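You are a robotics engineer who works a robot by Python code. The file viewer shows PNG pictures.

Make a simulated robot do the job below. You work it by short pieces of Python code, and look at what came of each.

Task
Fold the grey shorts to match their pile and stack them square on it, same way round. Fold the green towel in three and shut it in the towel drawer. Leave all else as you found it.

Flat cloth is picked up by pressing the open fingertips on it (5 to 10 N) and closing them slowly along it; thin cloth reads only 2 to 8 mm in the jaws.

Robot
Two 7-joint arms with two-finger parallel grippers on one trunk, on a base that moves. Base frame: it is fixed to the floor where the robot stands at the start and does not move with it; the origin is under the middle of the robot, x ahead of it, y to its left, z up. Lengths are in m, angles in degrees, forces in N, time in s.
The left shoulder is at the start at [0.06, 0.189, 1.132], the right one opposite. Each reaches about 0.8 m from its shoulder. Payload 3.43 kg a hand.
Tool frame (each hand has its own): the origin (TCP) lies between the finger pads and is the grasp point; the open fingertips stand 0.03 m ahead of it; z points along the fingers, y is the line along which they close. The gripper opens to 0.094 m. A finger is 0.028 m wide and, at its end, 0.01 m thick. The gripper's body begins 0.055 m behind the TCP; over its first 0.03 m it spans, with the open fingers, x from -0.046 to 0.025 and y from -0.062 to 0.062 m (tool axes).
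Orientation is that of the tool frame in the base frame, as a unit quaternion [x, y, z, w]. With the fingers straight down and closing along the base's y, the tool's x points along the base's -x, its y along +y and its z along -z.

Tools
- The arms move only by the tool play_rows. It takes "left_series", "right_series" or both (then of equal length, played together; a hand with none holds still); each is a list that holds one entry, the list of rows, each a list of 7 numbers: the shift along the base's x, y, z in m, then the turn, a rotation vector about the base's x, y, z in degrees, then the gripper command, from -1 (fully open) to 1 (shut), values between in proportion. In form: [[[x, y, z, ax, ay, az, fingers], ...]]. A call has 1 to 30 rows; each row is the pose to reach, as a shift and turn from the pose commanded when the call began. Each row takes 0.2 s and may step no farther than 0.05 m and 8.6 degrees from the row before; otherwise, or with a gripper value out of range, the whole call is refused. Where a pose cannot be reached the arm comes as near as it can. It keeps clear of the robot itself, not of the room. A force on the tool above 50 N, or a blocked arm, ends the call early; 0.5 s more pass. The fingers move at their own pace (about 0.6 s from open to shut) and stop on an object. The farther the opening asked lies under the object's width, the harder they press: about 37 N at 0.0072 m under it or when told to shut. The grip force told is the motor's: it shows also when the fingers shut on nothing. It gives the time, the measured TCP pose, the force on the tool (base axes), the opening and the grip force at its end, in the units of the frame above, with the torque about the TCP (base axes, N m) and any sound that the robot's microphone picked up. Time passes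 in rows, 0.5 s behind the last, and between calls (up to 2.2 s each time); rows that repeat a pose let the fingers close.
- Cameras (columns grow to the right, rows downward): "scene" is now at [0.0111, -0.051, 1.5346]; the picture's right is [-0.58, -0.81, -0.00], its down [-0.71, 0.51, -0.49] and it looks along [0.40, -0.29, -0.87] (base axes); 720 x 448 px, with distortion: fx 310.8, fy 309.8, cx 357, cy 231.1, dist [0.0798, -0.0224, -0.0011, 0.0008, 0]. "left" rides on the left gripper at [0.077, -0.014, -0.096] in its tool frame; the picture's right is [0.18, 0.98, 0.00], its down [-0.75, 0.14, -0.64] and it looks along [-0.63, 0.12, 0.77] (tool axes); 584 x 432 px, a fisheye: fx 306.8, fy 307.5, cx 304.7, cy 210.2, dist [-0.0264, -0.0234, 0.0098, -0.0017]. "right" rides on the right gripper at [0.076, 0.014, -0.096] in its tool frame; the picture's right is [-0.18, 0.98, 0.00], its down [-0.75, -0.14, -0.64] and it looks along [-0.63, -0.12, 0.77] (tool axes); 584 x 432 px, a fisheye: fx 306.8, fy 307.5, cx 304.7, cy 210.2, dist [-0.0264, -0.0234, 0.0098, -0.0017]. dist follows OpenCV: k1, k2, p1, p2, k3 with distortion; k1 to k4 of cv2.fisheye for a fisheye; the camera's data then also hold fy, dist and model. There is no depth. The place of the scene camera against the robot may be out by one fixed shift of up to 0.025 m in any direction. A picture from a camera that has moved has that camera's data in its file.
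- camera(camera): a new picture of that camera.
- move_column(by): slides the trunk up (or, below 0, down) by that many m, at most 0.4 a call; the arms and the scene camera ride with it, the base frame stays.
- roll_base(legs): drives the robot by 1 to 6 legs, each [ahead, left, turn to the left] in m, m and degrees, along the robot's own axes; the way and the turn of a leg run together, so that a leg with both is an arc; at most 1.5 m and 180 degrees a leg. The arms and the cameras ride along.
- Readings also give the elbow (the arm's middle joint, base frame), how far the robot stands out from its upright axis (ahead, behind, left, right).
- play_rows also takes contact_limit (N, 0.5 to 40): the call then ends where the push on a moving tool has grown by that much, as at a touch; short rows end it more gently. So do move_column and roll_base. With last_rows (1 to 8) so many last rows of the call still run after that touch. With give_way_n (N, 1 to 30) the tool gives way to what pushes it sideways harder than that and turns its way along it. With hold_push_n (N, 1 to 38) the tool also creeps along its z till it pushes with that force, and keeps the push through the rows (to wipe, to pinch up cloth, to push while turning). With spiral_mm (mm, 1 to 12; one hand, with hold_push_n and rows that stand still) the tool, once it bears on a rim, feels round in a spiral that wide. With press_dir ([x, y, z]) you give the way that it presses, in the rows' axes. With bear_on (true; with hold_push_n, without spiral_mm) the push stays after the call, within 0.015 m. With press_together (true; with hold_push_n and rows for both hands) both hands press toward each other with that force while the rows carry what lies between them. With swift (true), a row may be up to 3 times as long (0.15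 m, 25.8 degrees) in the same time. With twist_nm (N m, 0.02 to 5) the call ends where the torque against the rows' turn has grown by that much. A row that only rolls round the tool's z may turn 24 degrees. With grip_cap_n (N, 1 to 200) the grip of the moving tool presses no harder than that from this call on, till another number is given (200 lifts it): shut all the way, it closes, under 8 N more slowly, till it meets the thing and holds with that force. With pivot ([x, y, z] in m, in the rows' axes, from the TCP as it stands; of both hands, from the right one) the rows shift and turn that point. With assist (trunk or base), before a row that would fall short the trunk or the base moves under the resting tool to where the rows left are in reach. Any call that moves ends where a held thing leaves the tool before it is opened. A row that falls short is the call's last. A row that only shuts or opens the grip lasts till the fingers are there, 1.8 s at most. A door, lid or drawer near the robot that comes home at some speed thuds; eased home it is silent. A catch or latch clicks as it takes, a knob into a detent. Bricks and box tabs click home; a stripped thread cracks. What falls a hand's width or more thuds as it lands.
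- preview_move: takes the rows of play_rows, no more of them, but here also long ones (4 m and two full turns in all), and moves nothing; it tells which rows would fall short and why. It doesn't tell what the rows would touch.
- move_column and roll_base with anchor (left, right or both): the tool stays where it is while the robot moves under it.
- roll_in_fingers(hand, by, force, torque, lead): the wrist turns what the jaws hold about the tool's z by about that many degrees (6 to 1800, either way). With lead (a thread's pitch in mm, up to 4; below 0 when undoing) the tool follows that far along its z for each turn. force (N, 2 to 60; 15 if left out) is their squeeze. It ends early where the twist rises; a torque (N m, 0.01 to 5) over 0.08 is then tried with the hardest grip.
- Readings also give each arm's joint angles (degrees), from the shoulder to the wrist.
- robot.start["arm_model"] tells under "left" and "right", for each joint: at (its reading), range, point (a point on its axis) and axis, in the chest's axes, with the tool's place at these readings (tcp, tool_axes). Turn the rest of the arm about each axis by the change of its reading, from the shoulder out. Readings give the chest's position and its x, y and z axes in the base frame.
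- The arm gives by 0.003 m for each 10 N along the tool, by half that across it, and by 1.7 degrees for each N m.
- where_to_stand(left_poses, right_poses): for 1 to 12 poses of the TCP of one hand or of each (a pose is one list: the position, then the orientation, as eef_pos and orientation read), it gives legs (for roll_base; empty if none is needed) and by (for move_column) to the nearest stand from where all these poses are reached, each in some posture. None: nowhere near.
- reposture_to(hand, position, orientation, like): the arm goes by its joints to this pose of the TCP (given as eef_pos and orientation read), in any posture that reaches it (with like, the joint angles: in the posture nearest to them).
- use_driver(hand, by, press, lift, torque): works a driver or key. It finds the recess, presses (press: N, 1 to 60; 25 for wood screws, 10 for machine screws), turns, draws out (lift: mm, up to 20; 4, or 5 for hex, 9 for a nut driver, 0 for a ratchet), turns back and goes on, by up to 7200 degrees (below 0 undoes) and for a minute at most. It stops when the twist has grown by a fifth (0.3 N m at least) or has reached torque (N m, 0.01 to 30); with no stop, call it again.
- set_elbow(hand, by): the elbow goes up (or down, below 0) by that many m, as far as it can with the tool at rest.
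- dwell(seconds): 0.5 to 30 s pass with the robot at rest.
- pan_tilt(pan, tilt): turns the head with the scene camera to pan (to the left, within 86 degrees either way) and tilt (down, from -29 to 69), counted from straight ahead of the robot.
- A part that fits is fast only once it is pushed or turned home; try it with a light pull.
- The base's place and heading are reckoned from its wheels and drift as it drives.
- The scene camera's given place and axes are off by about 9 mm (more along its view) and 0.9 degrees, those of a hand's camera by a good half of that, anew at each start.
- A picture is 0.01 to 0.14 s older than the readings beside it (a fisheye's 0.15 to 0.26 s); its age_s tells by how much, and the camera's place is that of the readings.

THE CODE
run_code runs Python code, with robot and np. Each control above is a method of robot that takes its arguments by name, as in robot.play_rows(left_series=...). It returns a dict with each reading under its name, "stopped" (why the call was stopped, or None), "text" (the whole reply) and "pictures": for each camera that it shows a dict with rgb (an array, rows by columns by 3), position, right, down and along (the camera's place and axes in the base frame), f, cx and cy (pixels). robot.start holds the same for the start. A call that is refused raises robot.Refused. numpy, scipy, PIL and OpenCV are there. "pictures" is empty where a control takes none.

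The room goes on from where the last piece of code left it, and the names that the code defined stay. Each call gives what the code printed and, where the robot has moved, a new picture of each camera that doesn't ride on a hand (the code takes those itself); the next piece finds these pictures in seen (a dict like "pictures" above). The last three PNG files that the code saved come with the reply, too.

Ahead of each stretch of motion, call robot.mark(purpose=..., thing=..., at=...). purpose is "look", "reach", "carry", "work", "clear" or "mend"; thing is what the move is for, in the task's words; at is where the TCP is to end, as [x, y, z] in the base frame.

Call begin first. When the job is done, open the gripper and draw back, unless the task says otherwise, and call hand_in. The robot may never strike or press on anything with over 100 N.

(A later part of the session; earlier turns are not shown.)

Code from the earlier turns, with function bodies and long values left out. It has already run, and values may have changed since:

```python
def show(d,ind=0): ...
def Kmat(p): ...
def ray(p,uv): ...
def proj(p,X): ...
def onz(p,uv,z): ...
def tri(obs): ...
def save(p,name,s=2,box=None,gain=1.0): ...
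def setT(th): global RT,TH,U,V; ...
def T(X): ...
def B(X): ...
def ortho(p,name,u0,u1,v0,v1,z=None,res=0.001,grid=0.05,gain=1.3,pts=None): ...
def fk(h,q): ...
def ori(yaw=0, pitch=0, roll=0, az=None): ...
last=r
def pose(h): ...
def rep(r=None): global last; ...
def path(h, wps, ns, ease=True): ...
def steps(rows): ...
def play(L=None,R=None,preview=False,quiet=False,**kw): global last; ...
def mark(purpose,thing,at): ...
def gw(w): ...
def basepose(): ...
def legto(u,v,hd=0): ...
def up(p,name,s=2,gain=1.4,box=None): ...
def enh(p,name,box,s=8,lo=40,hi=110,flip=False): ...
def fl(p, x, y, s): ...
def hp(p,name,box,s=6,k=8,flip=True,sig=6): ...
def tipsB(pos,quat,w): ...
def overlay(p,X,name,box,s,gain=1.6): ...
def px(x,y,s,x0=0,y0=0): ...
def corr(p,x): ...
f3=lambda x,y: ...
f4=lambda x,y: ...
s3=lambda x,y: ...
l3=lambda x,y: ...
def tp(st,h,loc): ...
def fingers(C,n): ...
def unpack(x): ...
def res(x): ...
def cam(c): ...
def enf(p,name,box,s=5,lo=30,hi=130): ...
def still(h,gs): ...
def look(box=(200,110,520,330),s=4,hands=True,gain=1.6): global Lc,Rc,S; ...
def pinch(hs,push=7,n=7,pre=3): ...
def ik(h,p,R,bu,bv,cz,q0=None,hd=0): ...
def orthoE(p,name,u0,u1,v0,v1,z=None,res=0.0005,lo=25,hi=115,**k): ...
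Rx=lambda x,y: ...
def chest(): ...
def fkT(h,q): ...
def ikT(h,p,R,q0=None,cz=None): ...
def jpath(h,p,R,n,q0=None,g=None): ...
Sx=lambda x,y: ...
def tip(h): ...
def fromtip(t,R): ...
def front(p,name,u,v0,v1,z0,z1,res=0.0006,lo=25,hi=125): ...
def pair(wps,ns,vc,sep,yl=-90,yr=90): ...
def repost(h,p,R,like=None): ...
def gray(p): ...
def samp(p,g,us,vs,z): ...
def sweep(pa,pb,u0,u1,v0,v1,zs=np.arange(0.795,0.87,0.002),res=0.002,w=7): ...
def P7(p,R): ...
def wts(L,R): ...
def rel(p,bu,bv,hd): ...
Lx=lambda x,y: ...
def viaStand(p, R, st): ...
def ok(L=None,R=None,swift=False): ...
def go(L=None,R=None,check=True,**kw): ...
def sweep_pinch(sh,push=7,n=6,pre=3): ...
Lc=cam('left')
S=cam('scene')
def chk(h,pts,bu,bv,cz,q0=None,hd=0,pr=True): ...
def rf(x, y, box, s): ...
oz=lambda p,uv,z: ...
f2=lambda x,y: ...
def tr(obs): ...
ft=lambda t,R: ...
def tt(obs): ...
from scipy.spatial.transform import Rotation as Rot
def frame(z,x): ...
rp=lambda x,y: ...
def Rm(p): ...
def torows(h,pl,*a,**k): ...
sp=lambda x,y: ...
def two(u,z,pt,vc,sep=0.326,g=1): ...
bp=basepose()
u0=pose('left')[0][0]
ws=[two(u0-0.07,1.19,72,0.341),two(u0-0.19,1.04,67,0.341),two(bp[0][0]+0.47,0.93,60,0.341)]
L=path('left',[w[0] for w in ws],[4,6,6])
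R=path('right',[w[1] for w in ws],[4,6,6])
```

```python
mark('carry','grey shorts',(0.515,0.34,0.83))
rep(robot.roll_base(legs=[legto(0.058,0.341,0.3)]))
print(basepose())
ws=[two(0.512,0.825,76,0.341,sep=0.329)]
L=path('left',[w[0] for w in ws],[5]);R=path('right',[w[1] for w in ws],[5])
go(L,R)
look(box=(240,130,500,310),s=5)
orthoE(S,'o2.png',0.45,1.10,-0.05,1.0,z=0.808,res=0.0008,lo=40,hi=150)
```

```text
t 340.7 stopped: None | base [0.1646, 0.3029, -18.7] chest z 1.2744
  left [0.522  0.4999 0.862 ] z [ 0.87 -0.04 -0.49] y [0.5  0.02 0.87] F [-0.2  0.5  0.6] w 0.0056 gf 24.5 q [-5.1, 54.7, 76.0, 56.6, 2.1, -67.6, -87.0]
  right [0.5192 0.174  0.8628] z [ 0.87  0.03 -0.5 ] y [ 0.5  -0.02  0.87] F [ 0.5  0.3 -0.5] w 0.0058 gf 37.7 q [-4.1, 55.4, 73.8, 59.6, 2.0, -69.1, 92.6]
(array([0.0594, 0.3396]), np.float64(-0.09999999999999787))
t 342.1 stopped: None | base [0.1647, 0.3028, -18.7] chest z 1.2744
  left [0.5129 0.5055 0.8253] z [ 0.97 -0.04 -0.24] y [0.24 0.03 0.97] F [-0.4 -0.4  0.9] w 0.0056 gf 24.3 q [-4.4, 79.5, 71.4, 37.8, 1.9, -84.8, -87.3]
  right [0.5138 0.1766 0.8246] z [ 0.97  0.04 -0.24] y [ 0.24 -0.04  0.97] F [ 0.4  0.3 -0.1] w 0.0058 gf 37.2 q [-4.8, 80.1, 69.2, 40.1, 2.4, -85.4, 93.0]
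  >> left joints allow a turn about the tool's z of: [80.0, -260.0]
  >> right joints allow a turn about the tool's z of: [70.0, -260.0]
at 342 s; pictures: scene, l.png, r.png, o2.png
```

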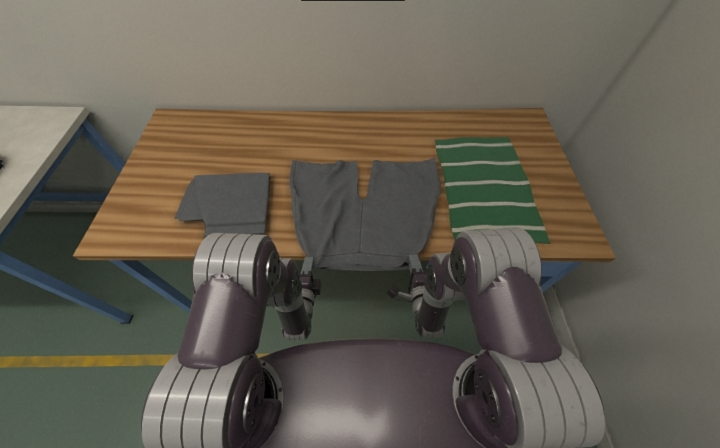

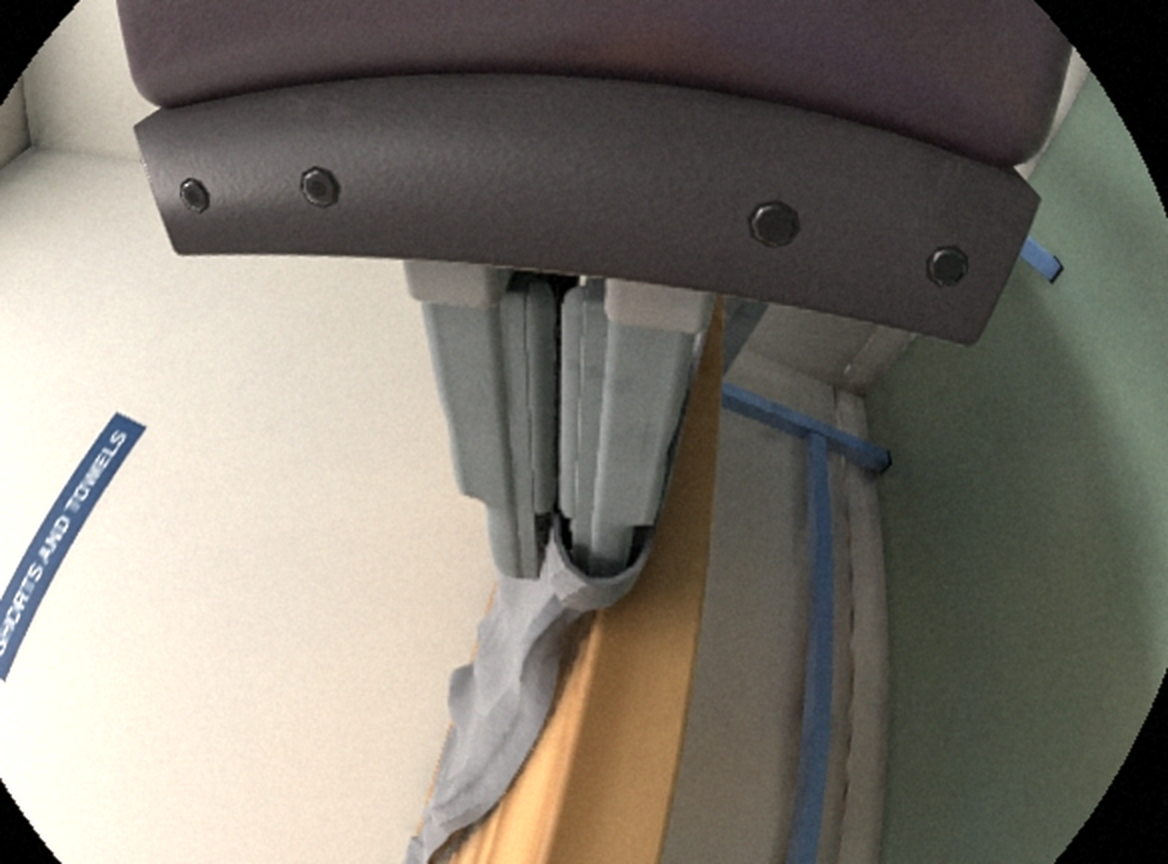

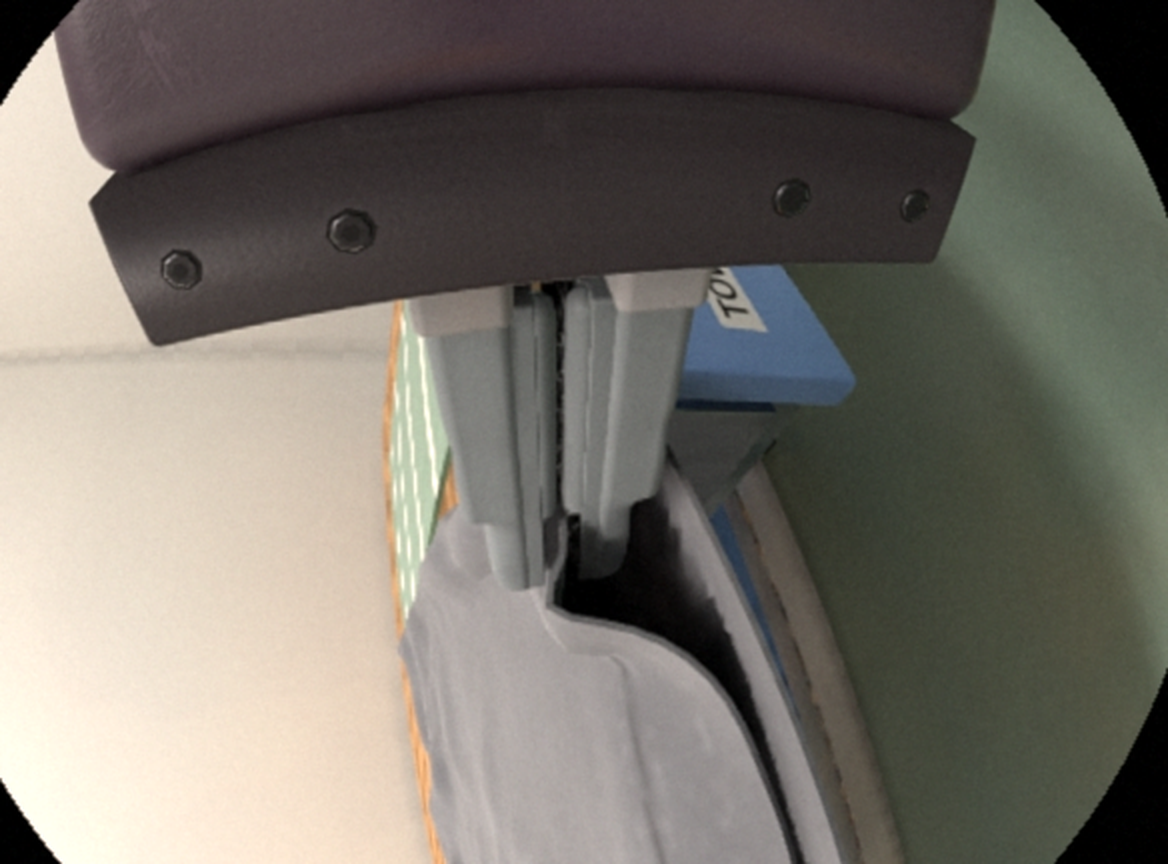

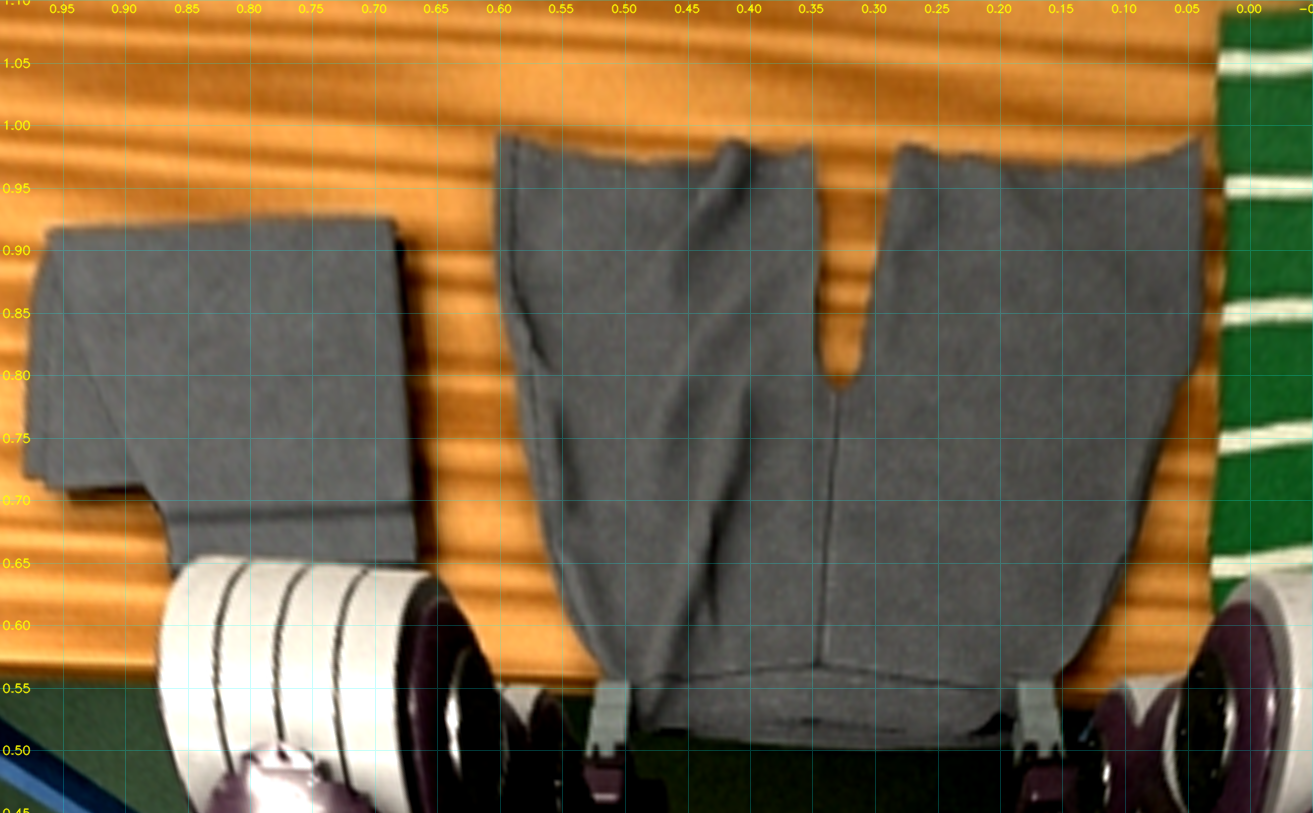

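```python
def rollR(az,pt,ang):   # right tool: ang 0 = camera left, 180 = camera right (through camera down)
    return ori(-90+az,pt,az=az)*Rot.from_euler('z',-ang,degrees=True)
pr,Rr=pose('right'); pl,Rl=pose('left'); zl=Rl.apply([0,0,1])
print(np.round(rollR(2.5,76,0).apply([1,0,0]),2),np.round(rollR(10,76,90).apply([1,0,0]),2),np.round(rollR(15,80,180).apply([1,0,0]),2))
arc=lambda a,r=0.163: (0.514,0.343-r*np.cos(np.radians(a)),0.822+0.95*r*np.sin(np.radians(a)))
R=path('right',[(arc(25),rollR(4,76,25),1),(arc(55),rollR(8,76,55),1),(arc(90),rollR(12,76,95),1)],[5,5,6])
L=path('left',[(pl,Rl,1),(pl-0.008*zl,Rl,gw(0.02)),(pl-0.05*zl,Rl,gw(0.02)),((0.462,0.535,0.815),ori(-98,80,az=-8),gw(0.085))],[4,3,4,5])
mark('work','grey shorts',(0.512,0.50,0.835))
go(L,R)
rep(robot.roll_base(legs=[legto(0.05,0.43,0)]))
print(basepose())
look(box=(260,130,500,310),s=5)
```

```text
[-0.04  1.   -0.  ] [-0.24 -0.04 -0.97] [ 0.26 -0.97 -0.  ]
t 346.0 stopped: None | base [0.1647, 0.3028, -18.7] chest z 1.2744
  left [0.4618 0.5356 0.8141] z [ 0.97 -0.14 -0.18] y [ 0.18 -0.03  0.98] F [-0.3  0.1  0.6] w 0.0853 gf 0.1 q [13.1, 87.0, 72.9, 34.2, -20.8, -93.1, -95.2]
  right [0.5136 0.3437 0.9768] z [ 0.95  0.2  -0.25] y [-0.23  0.97 -0.09] F [ 0.9 -0.7 -0.8] w 0.0056 gf 37.3 q [-36.7, 40.4, 73.3, 70.2, 24.3, -79.5, -3.6]
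  >> left joints allow a turn about the tool's z of: [70.0, -270.0]
  >> right joints allow a turn about the tool's z of: [180.0, -170.0]
t 347.6 stopped: None | base [0.1829, 0.3943, -18.2] chest z 1.2744
  left [0.4506 0.6292 0.8139] z [ 0.98 -0.13 -0.18] y [ 0.18 -0.02  0.98] F [-0.6  0.8  0.8] w 0.0853 gf 0.0 q [13.1, 87.0, 72.9, 34.3, -20.8, -93.1, -95.2]
  right [0.503  0.4381 0.977 ] z [ 0.95  0.21 -0.25] y [-0.23  0.97 -0.09] F [ 0.9 -0.2 -0.8] w 0.0054 gf 37.0 q [-36.7, 40.4, 73.3, 70.2, 24.3, -79.4, -3.5]
(array([0.0476, 0.432 ]), np.float64(0.40000000000000213))
at 348 s; pictures: scene, s.png, l.png, r.png
```

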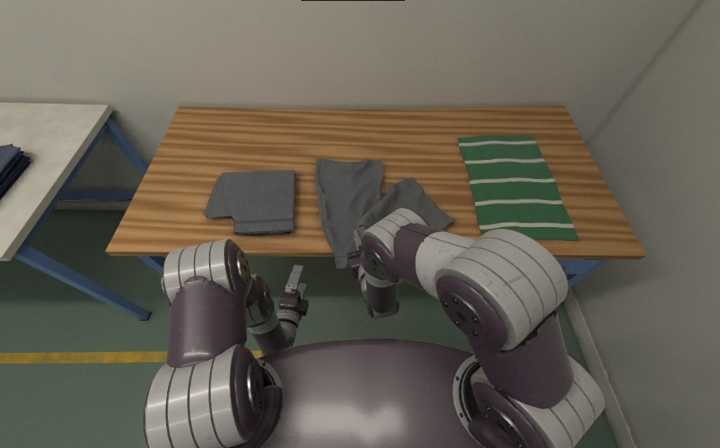

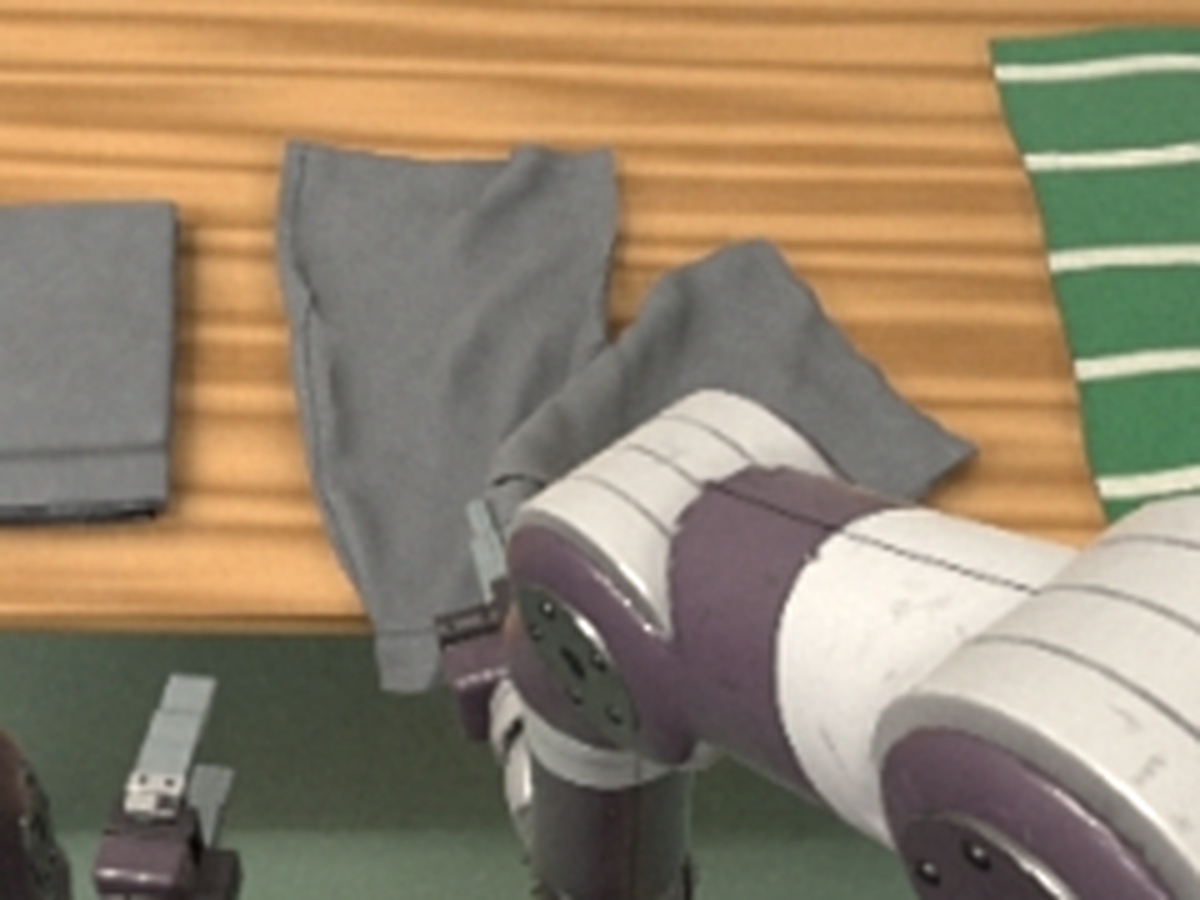

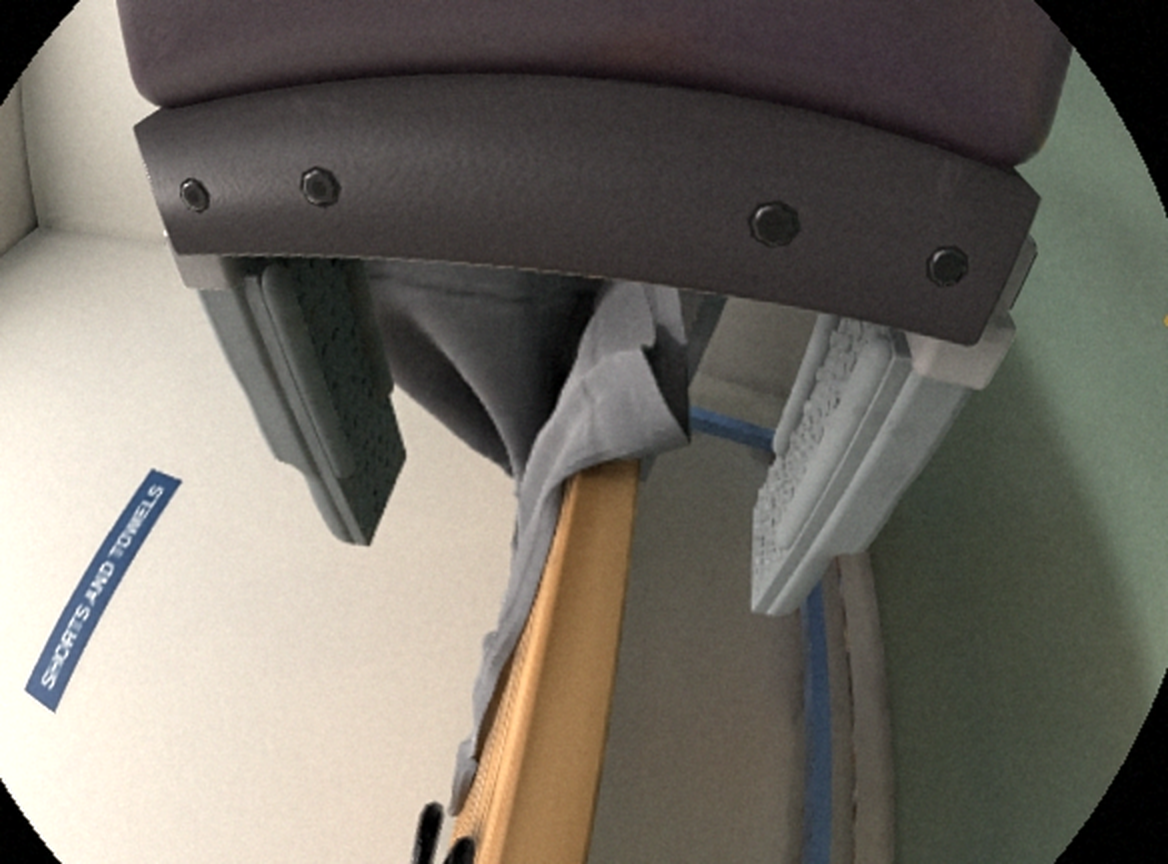

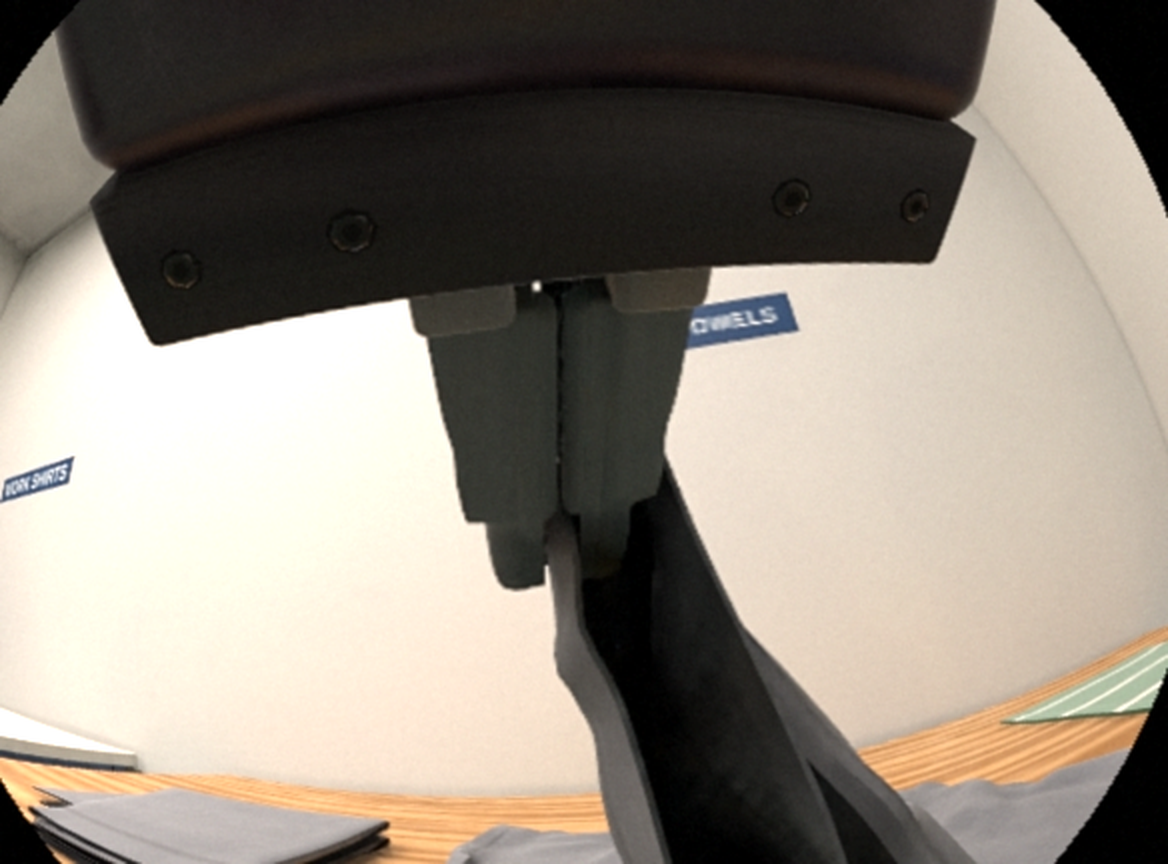

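```python
sp=lambda x,y:(260+x/5,130+y/5)
c1=tt([(S,sp(384,689)),(Lc,f2(690,440))]); print(c1)
print('stitch',tt([(S,sp(375,633)),(Lc,f2(575,465))]))
R=path('right',[((0.515,0.475,0.915),rollR(15,78,140),1),((0.517,0.497,0.838),rollR(17,82,178),1)],[7,6])
print(ok(None,R))
```

```text
(array([0.528, 0.517, 0.758]), [0.0028, 0.0028])
stitch (array([0.55 , 0.522, 0.8  ]), [0.0055, 0.0055])
True
at 348 s; pictures: scene
```

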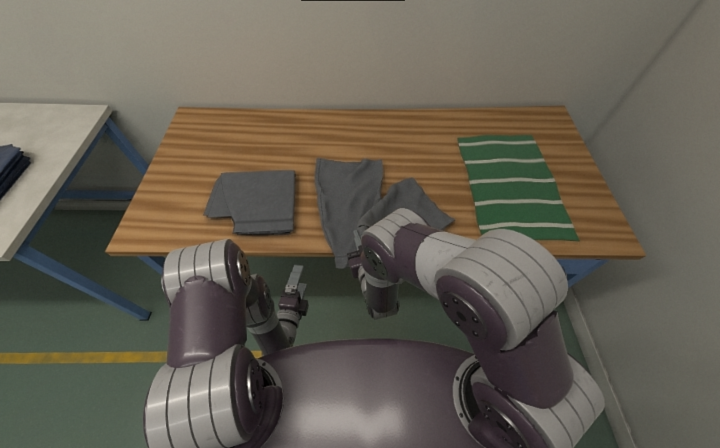

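```python
R=path('right',[((0.505,0.485,0.915),rollR(15,78,140),1),((0.506,0.502,0.836),rollR(17,82,178),1)],[7,6])
go(None,R)
look(box=(260,130,500,310),s=5)
```

```text
t 351.2 stopped: None | base [0.1828, 0.3942, -18.2] chest z 1.2743
  left [0.4507 0.6277 0.8141] z [ 0.98 -0.13 -0.18] y [ 0.17 -0.03  0.98] F [-0.4  0.5  0.8] w 0.0853 gf 0.0 q [13.1, 87.0, 72.9, 34.3, -20.7, -93.1, -95.2]
  right [0.506  0.5    0.8359] z [ 0.95  0.29 -0.14] y [-0.14 -0.01 -0.99] F [ 0.7 -0.4  0.1] w 0.0049 gf 37.2 q [-43.9, 89.7, 48.0, 40.4, 27.2, -80.4, -88.9]
  >> right joints allow a turn about the tool's z of: [80.0, -80.0]
at 351 s; pictures: scene, s.png, l.png, r.png
```

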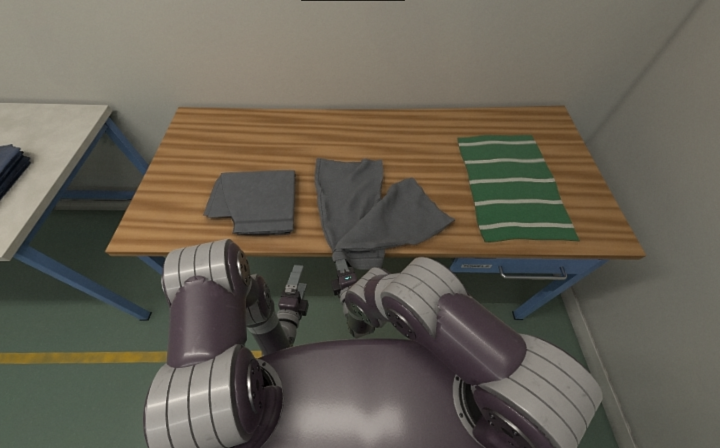

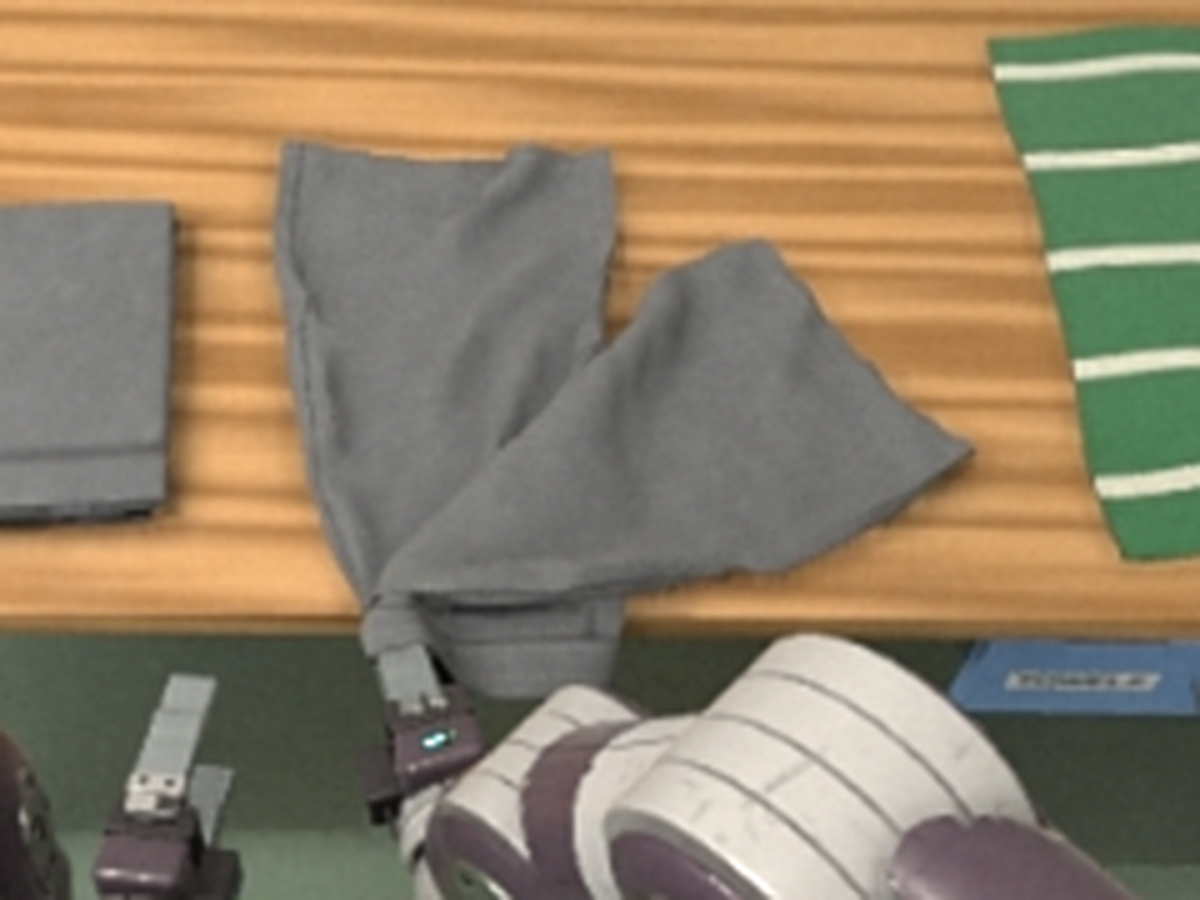

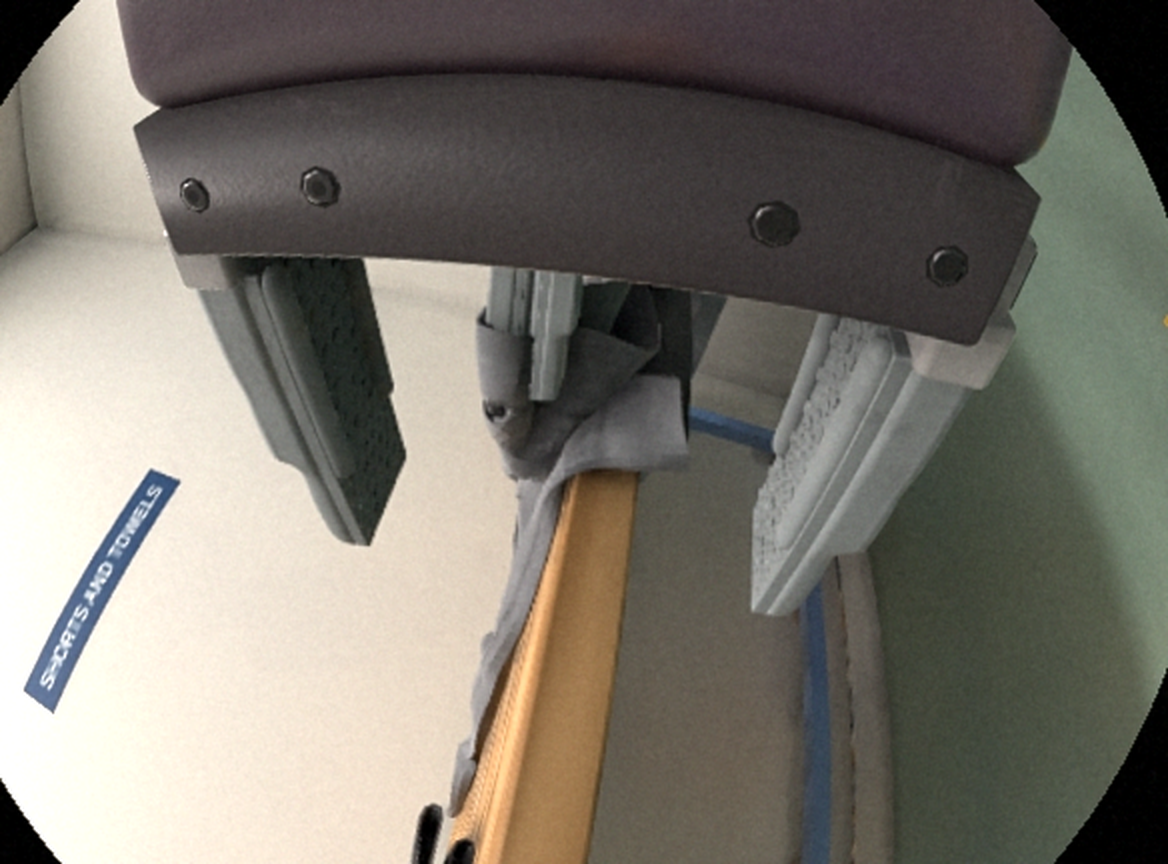

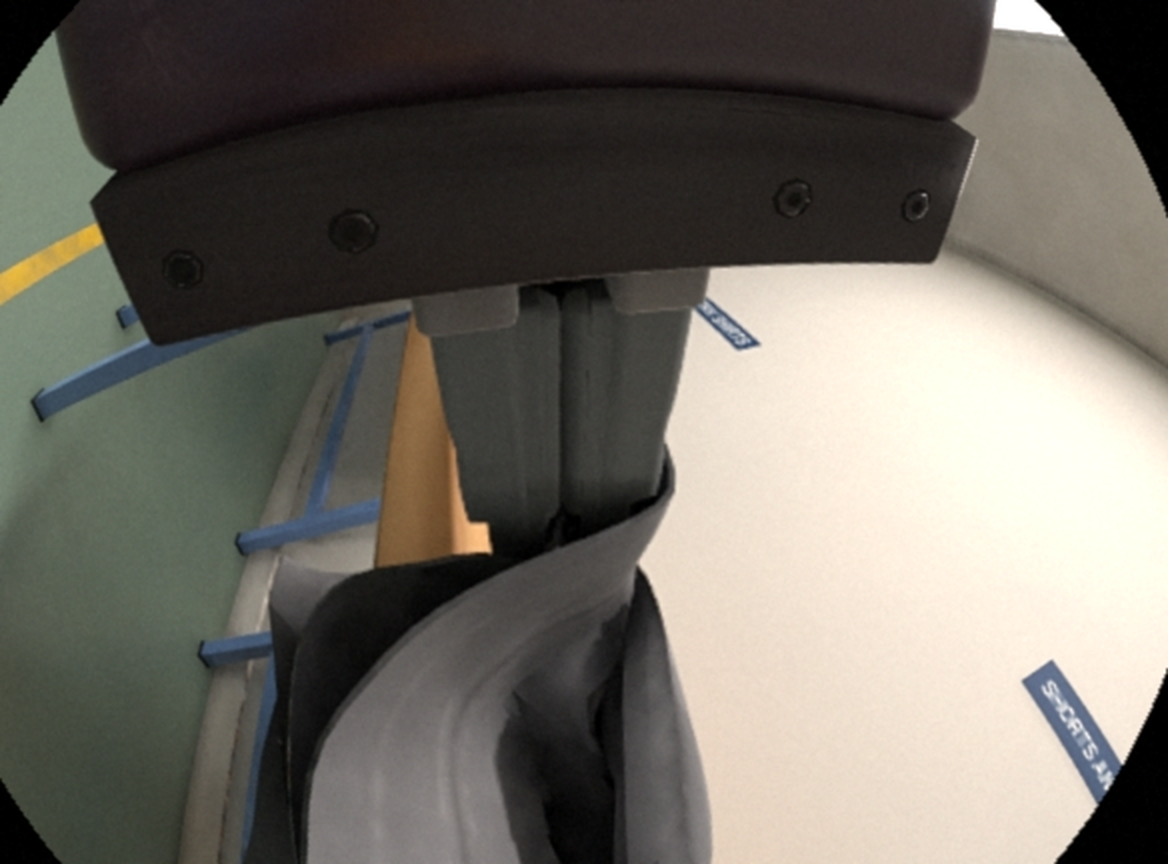

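```python
orthoE(S,'o2.png',0.47,1.05,0.0,0.70,z=0.808,res=0.0007,lo=40,hi=150)
for bu,bv,cz in [(0.36,0.43,1.15),(0.38,0.45,1.15)]:
    print(bu,bv,cz)
    chk('right',[((0.715,0.11,0.835),ori(30)),((0.85,0.33,1.07),ori(60,10,az=15)),((0.96,0.57,0.87),ori(90,25,az=30))],bu,bv,cz,q0=[10,40,20,90,0,30,-30])
```

```text
0.36 0.43 1.15
    right ([24, 36, 32, 104, 0, 8, -54], 0.0007)
    right ([-11, 20, 14, 95, 1, 42, -50], 0.0002)
    right ([-31, 72, 6, 51, -1, 26, -58], 0.0004)
0.38 0.45 1.15
    right ([29, 35, 33, 105, 0, 6, -59], 0.0009)
    right ([-9, 16, 15, 100, 2, 39, -53], 0.0002)
    right ([-31, 64, 11, 61, -1, 19, -59], 0.0002)
at 351 s; pictures: o2.png
```

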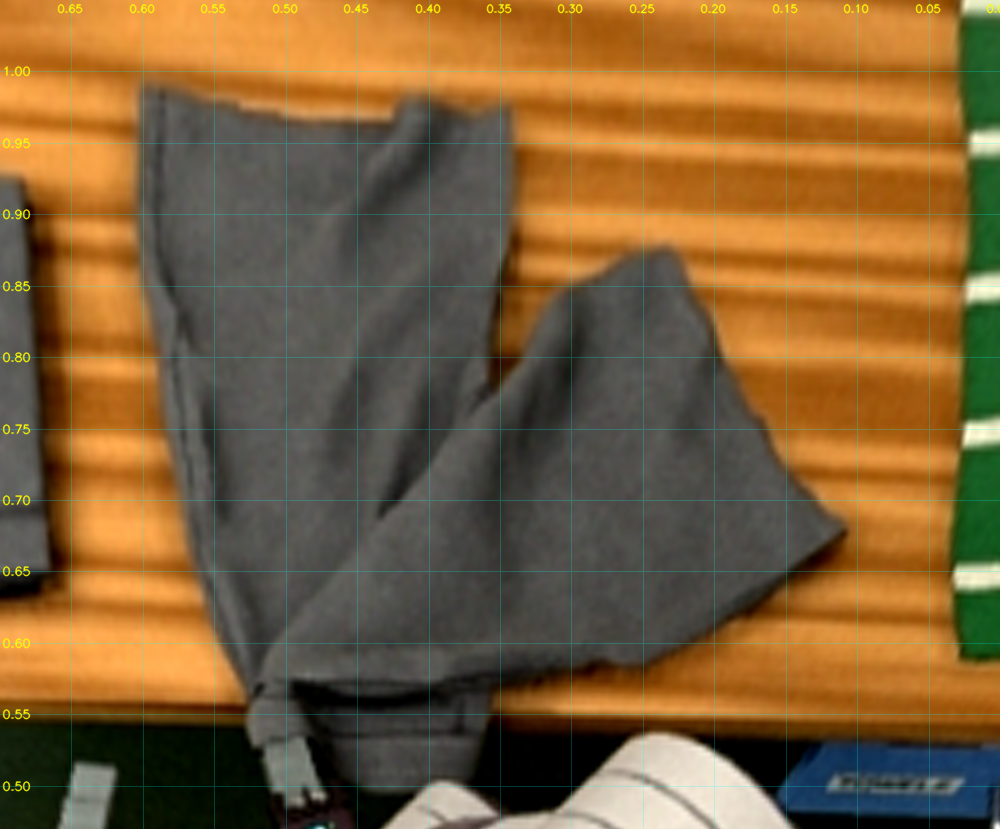

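```python
pr,Rr=pose('right'); zr=Rr.apply([0,0,1]); g=gw(0.02)
R=path('right',[(pr+[0,0,-0.006],Rr,1),(pr-0.008*zr+[0,0,-0.012],Rr,g),(pr-0.048*zr+[0,0,-0.012],Rr,g),((0.475,0.42,0.93),ori(105,72,az=18),gw(0.05))],[2,3,4,5])
L=path('left',[((0.47,0.70,1.10),ori(-82,62,az=14),gw(0.085))],[14])
mark('clear','grey shorts',(0.475,0.42,0.93))
go(L,R)
look(box=(260,130,500,310),s=5)
```

```text
t 353.8 stopped: stopped in row 9 (right hand): the arm was blocked (forearm on the robot's body); the commanded pose is now the measured one | base [0.1829, 0.3942, -18.2] chest z 1.2773
  left [0.4597 0.6634 0.9571] z [ 0.94  0.04 -0.34] y [ 0.34 -0.02  0.94] F [-0.6  0.5  0.3] w 0.0853 gf 0.1 q [11.7, 34.9, 86.5, 75.5, -8.8, -87.2, -94.7]
  right [0.4797 0.4944 0.8276] z [ 0.95  0.29 -0.14] y [-0.14 -0.01 -0.99] F [ 0.7 -0.2  0. ] w 0.0202 gf 0.0 q [-47.1, 92.1, 47.6, 42.1, 30.4, -83.7, -87.0]
  >> left joints allow a turn about the tool's z of: [70.0, -260.0]
  >> right joints allow a turn about the tool's z of: [0.0, -80.0]
  >> the right forearm leant on something, up to 25 N
  >> stops so far: 1
  >> stopped in row 9 (right hand): the arm was blocked (forearm on the robot's body); the commanded pose is now the measured one
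at 354 s; pictures: scene, s.png, l.png, r.png
```

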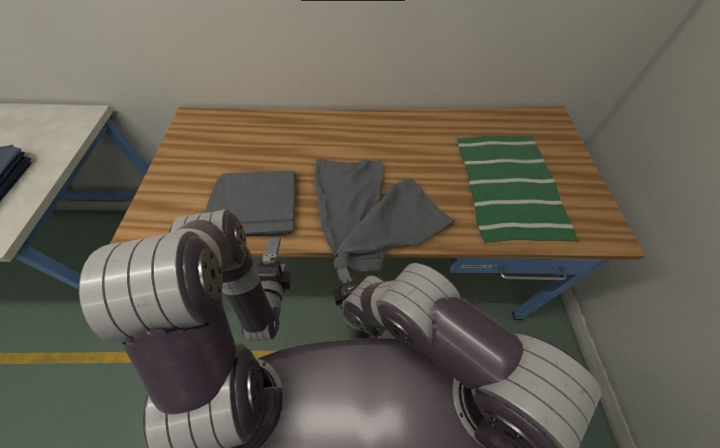

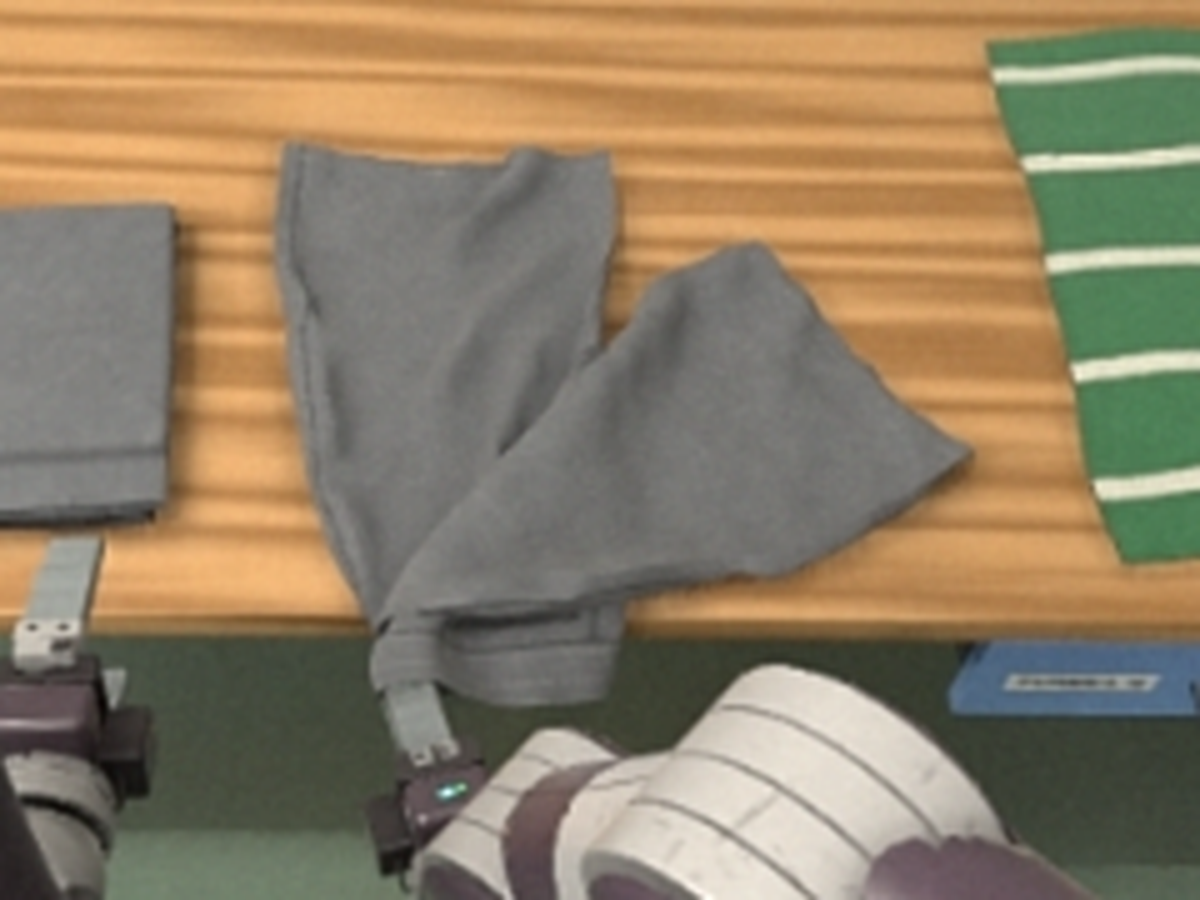

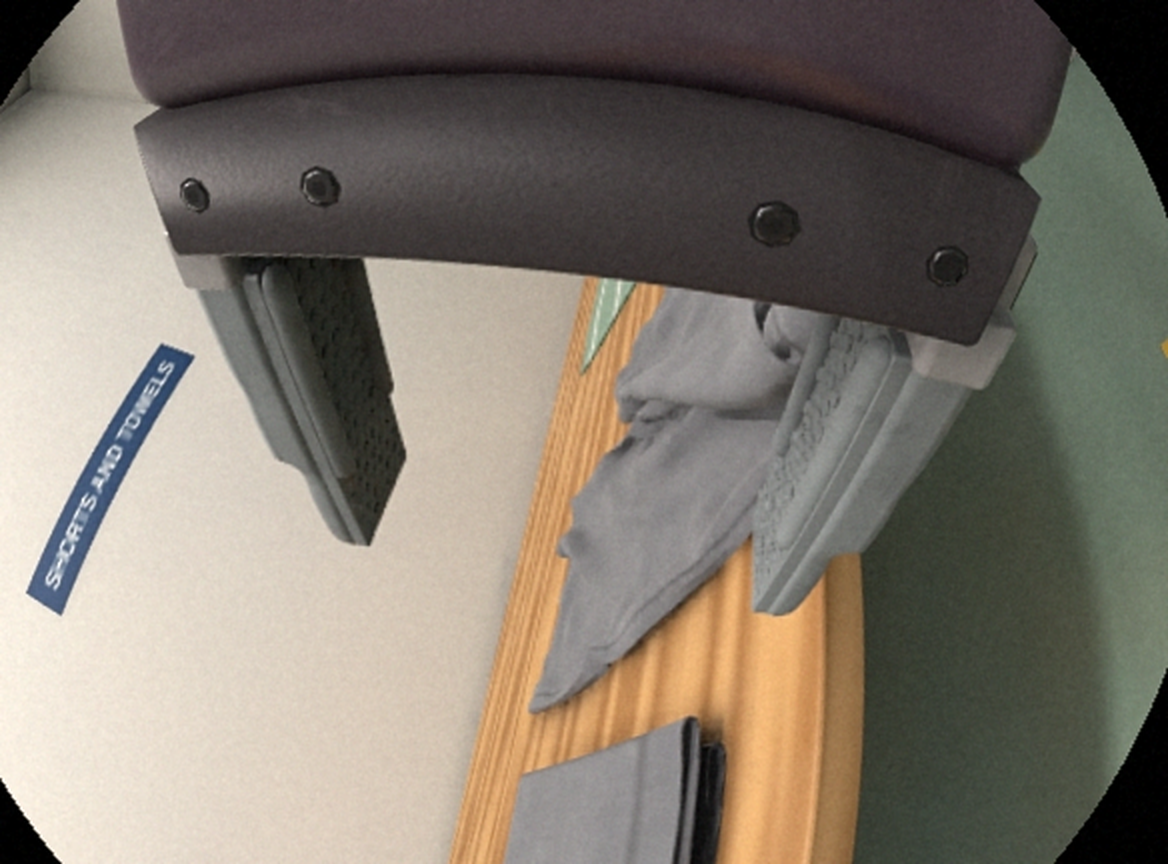

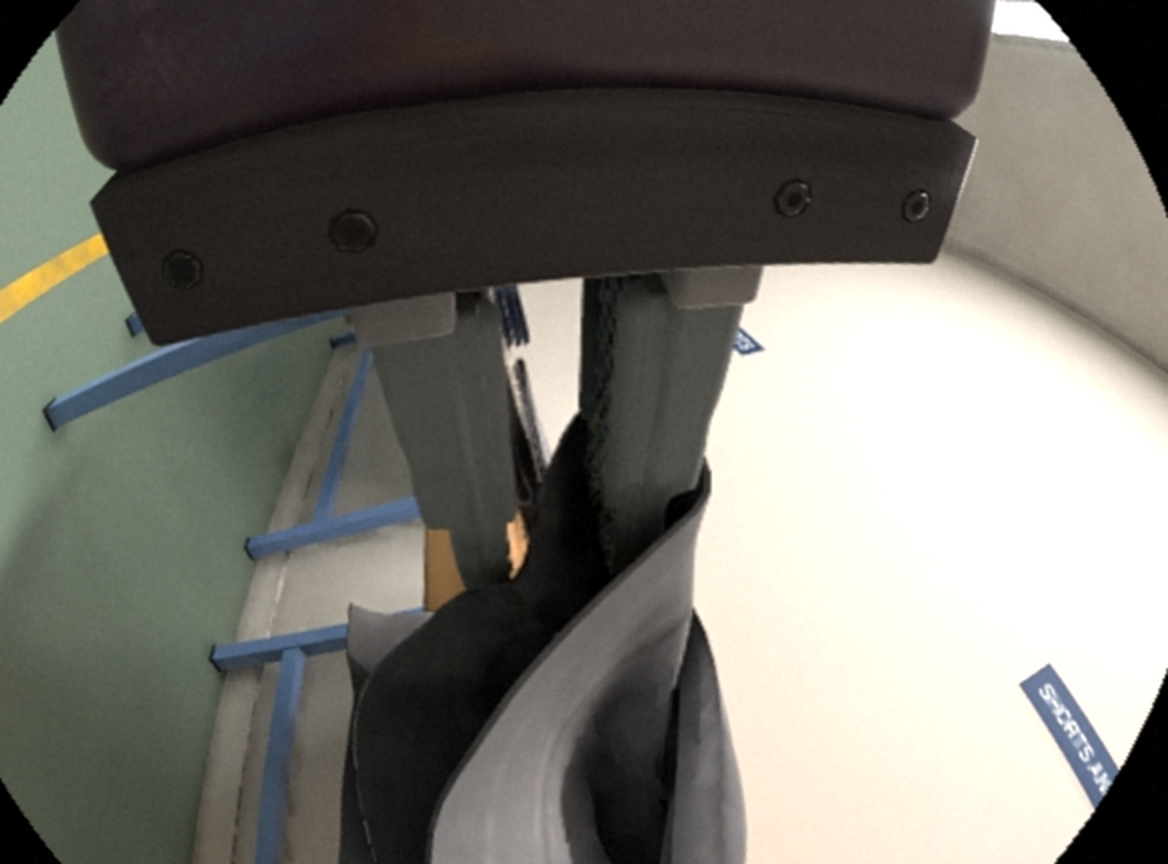

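```python
AMr=robot.start['arm_model']
def chain(h,q):
    m=AMr[h]; P=[np.array(p,float) for p in m['point']]+[np.array(m['tcp'],float)]; A=[np.array(a,float) for a in m['axis']]
    for i in range(7):
        r=Rot.from_rotvec(A[i]/np.linalg.norm(A[i])*np.radians(q[i]-m['at'][i]))
        for j in range(i+1,8): P[j]=P[i]+r.apply(P[j]-P[i])
        for j in range(i+1,7): A[j]=r.apply(A[j])
    return np.array(P)
print(np.round(chain('right',last['right_joint angles']),3))
print(last['stands out'], last['chest position'])
print(np.round(chain('right',[-43.9, 89.7, 48.0, 40.4, 27.2, -80.4, -88.9]),3)[3:6])
print(np.round(chain('left',[-28.8, 60.3, 82.1, 46.6, 6.8, -81.1, -84.9]),3)[3:6])
q=np.array(last['right_joint angles'])
wps=[((0.535,0.508,0.832),ori(108,62,az=20)),((0.532,0.506,0.84),ori(110,45,az=24)),((0.51,0.49,0.90),ori(110,38,az=26)),((0.52,0.40,1.0),ori(100,35,az=18))]
for t_,R_ in wps:
    q,e=ikT('right',ft(t_,R_),R_,q0=q); print(np.round(q),round(e,3),np.round(chain('right',q)[3:6],3).tolist())
```

```text
[[ 0.059 -0.188 -0.099]
 [ 0.058 -0.187  0.001]
 [ 0.166 -0.071 -0.005]
 [ 0.219 -0.016 -0.149]
 [ 0.24   0.008 -0.236]
 [ 0.237  0.003 -0.42 ]
 [ 0.303  0.023 -0.43 ]
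 [ 0.431  0.061 -0.448]]
[0.47, 0.24, 0.33, 0.28] [0.1838, 0.3946, 1.2773]
[[ 0.232 -0.021 -0.139]
 [ 0.259  0.005 -0.225]
 [ 0.263  0.009 -0.408]]
[[ 0.24   0.09  -0.068]
 [ 0.258  0.08  -0.159]
 [ 0.234  0.094 -0.34 ]]
[-39.  72.  49.  59.  20. -62. -88.] 0.0 [[0.266, -0.018, -0.064], [0.293, 0.003, -0.151], [0.292, 0.002, -0.335]]
[-35.  61.  47.  68.  12. -41. -87.] 0.0 [[0.288, -0.027, -0.004], [0.321, -0.004, -0.088], [0.332, 0.003, -0.271]]
[-33.  44.  48.  83.   9. -33. -85.] 0.0 [[0.283, -0.04, 0.074], [0.318, -0.017, -0.009], [0.332, -0.008, -0.192]]
[-21.  23.  45. 102.   5. -25. -83.] 0.0 [[0.265, -0.107, 0.175], [0.311, -0.089, 0.096], [0.343, -0.077, -0.085]]
at 354 s; pictures: none, as the robot has not moved
```

```python
g=gw(0.02)
R=path('right',[(ft(wps[0][0],wps[0][1]),wps[0][1],g),(ft(wps[1][0],wps[1][1]),wps[1][1],g),(ft(wps[2][0],wps[2][1]),wps[2][1],g)],[4,4,3])
L=path('left',[((0.47,0.70,1.10),ori(-82,62,az=14),gw(0.085))],[11])
mark('mend','grey shorts',ft(wps[2][0],wps[2][1]))
go(L,R)
look(box=(260,130,500,310),s=5)
```

```text
t 356.9 stopped: None | base [0.1829, 0.3942, -18.2] chest z 1.2773
  left [0.4694 0.7001 1.0997] z [ 0.86  0.22 -0.47] y [0.48 0.01 0.88] F [-0.7  0.7  1.4] w 0.0853 gf 0.0 q [10.3, -0.7, 67.2, 114.0, 3.7, -62.6, -96.1]
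  right [0.4925 0.4815 0.9233] z [ 0.55  0.27 -0.79] y [-0.75 -0.25 -0.61] F [ 0.2 -0.3 -0.2] w 0.0182 gf 0.2 q [-34.0, 43.1, 49.5, 81.8, 9.7, -32.6, -85.8]
  >> left joints allow a turn about the tool's z of: [70.0, -260.0]
  >> right joints allow a turn about the tool's z of: [260.0, -80.0]
  >> the right forearm leant on something, up to 25 N
  >> stops so far: 1
at 357 s; pictures: scene, s.png, l.png, r.png
```

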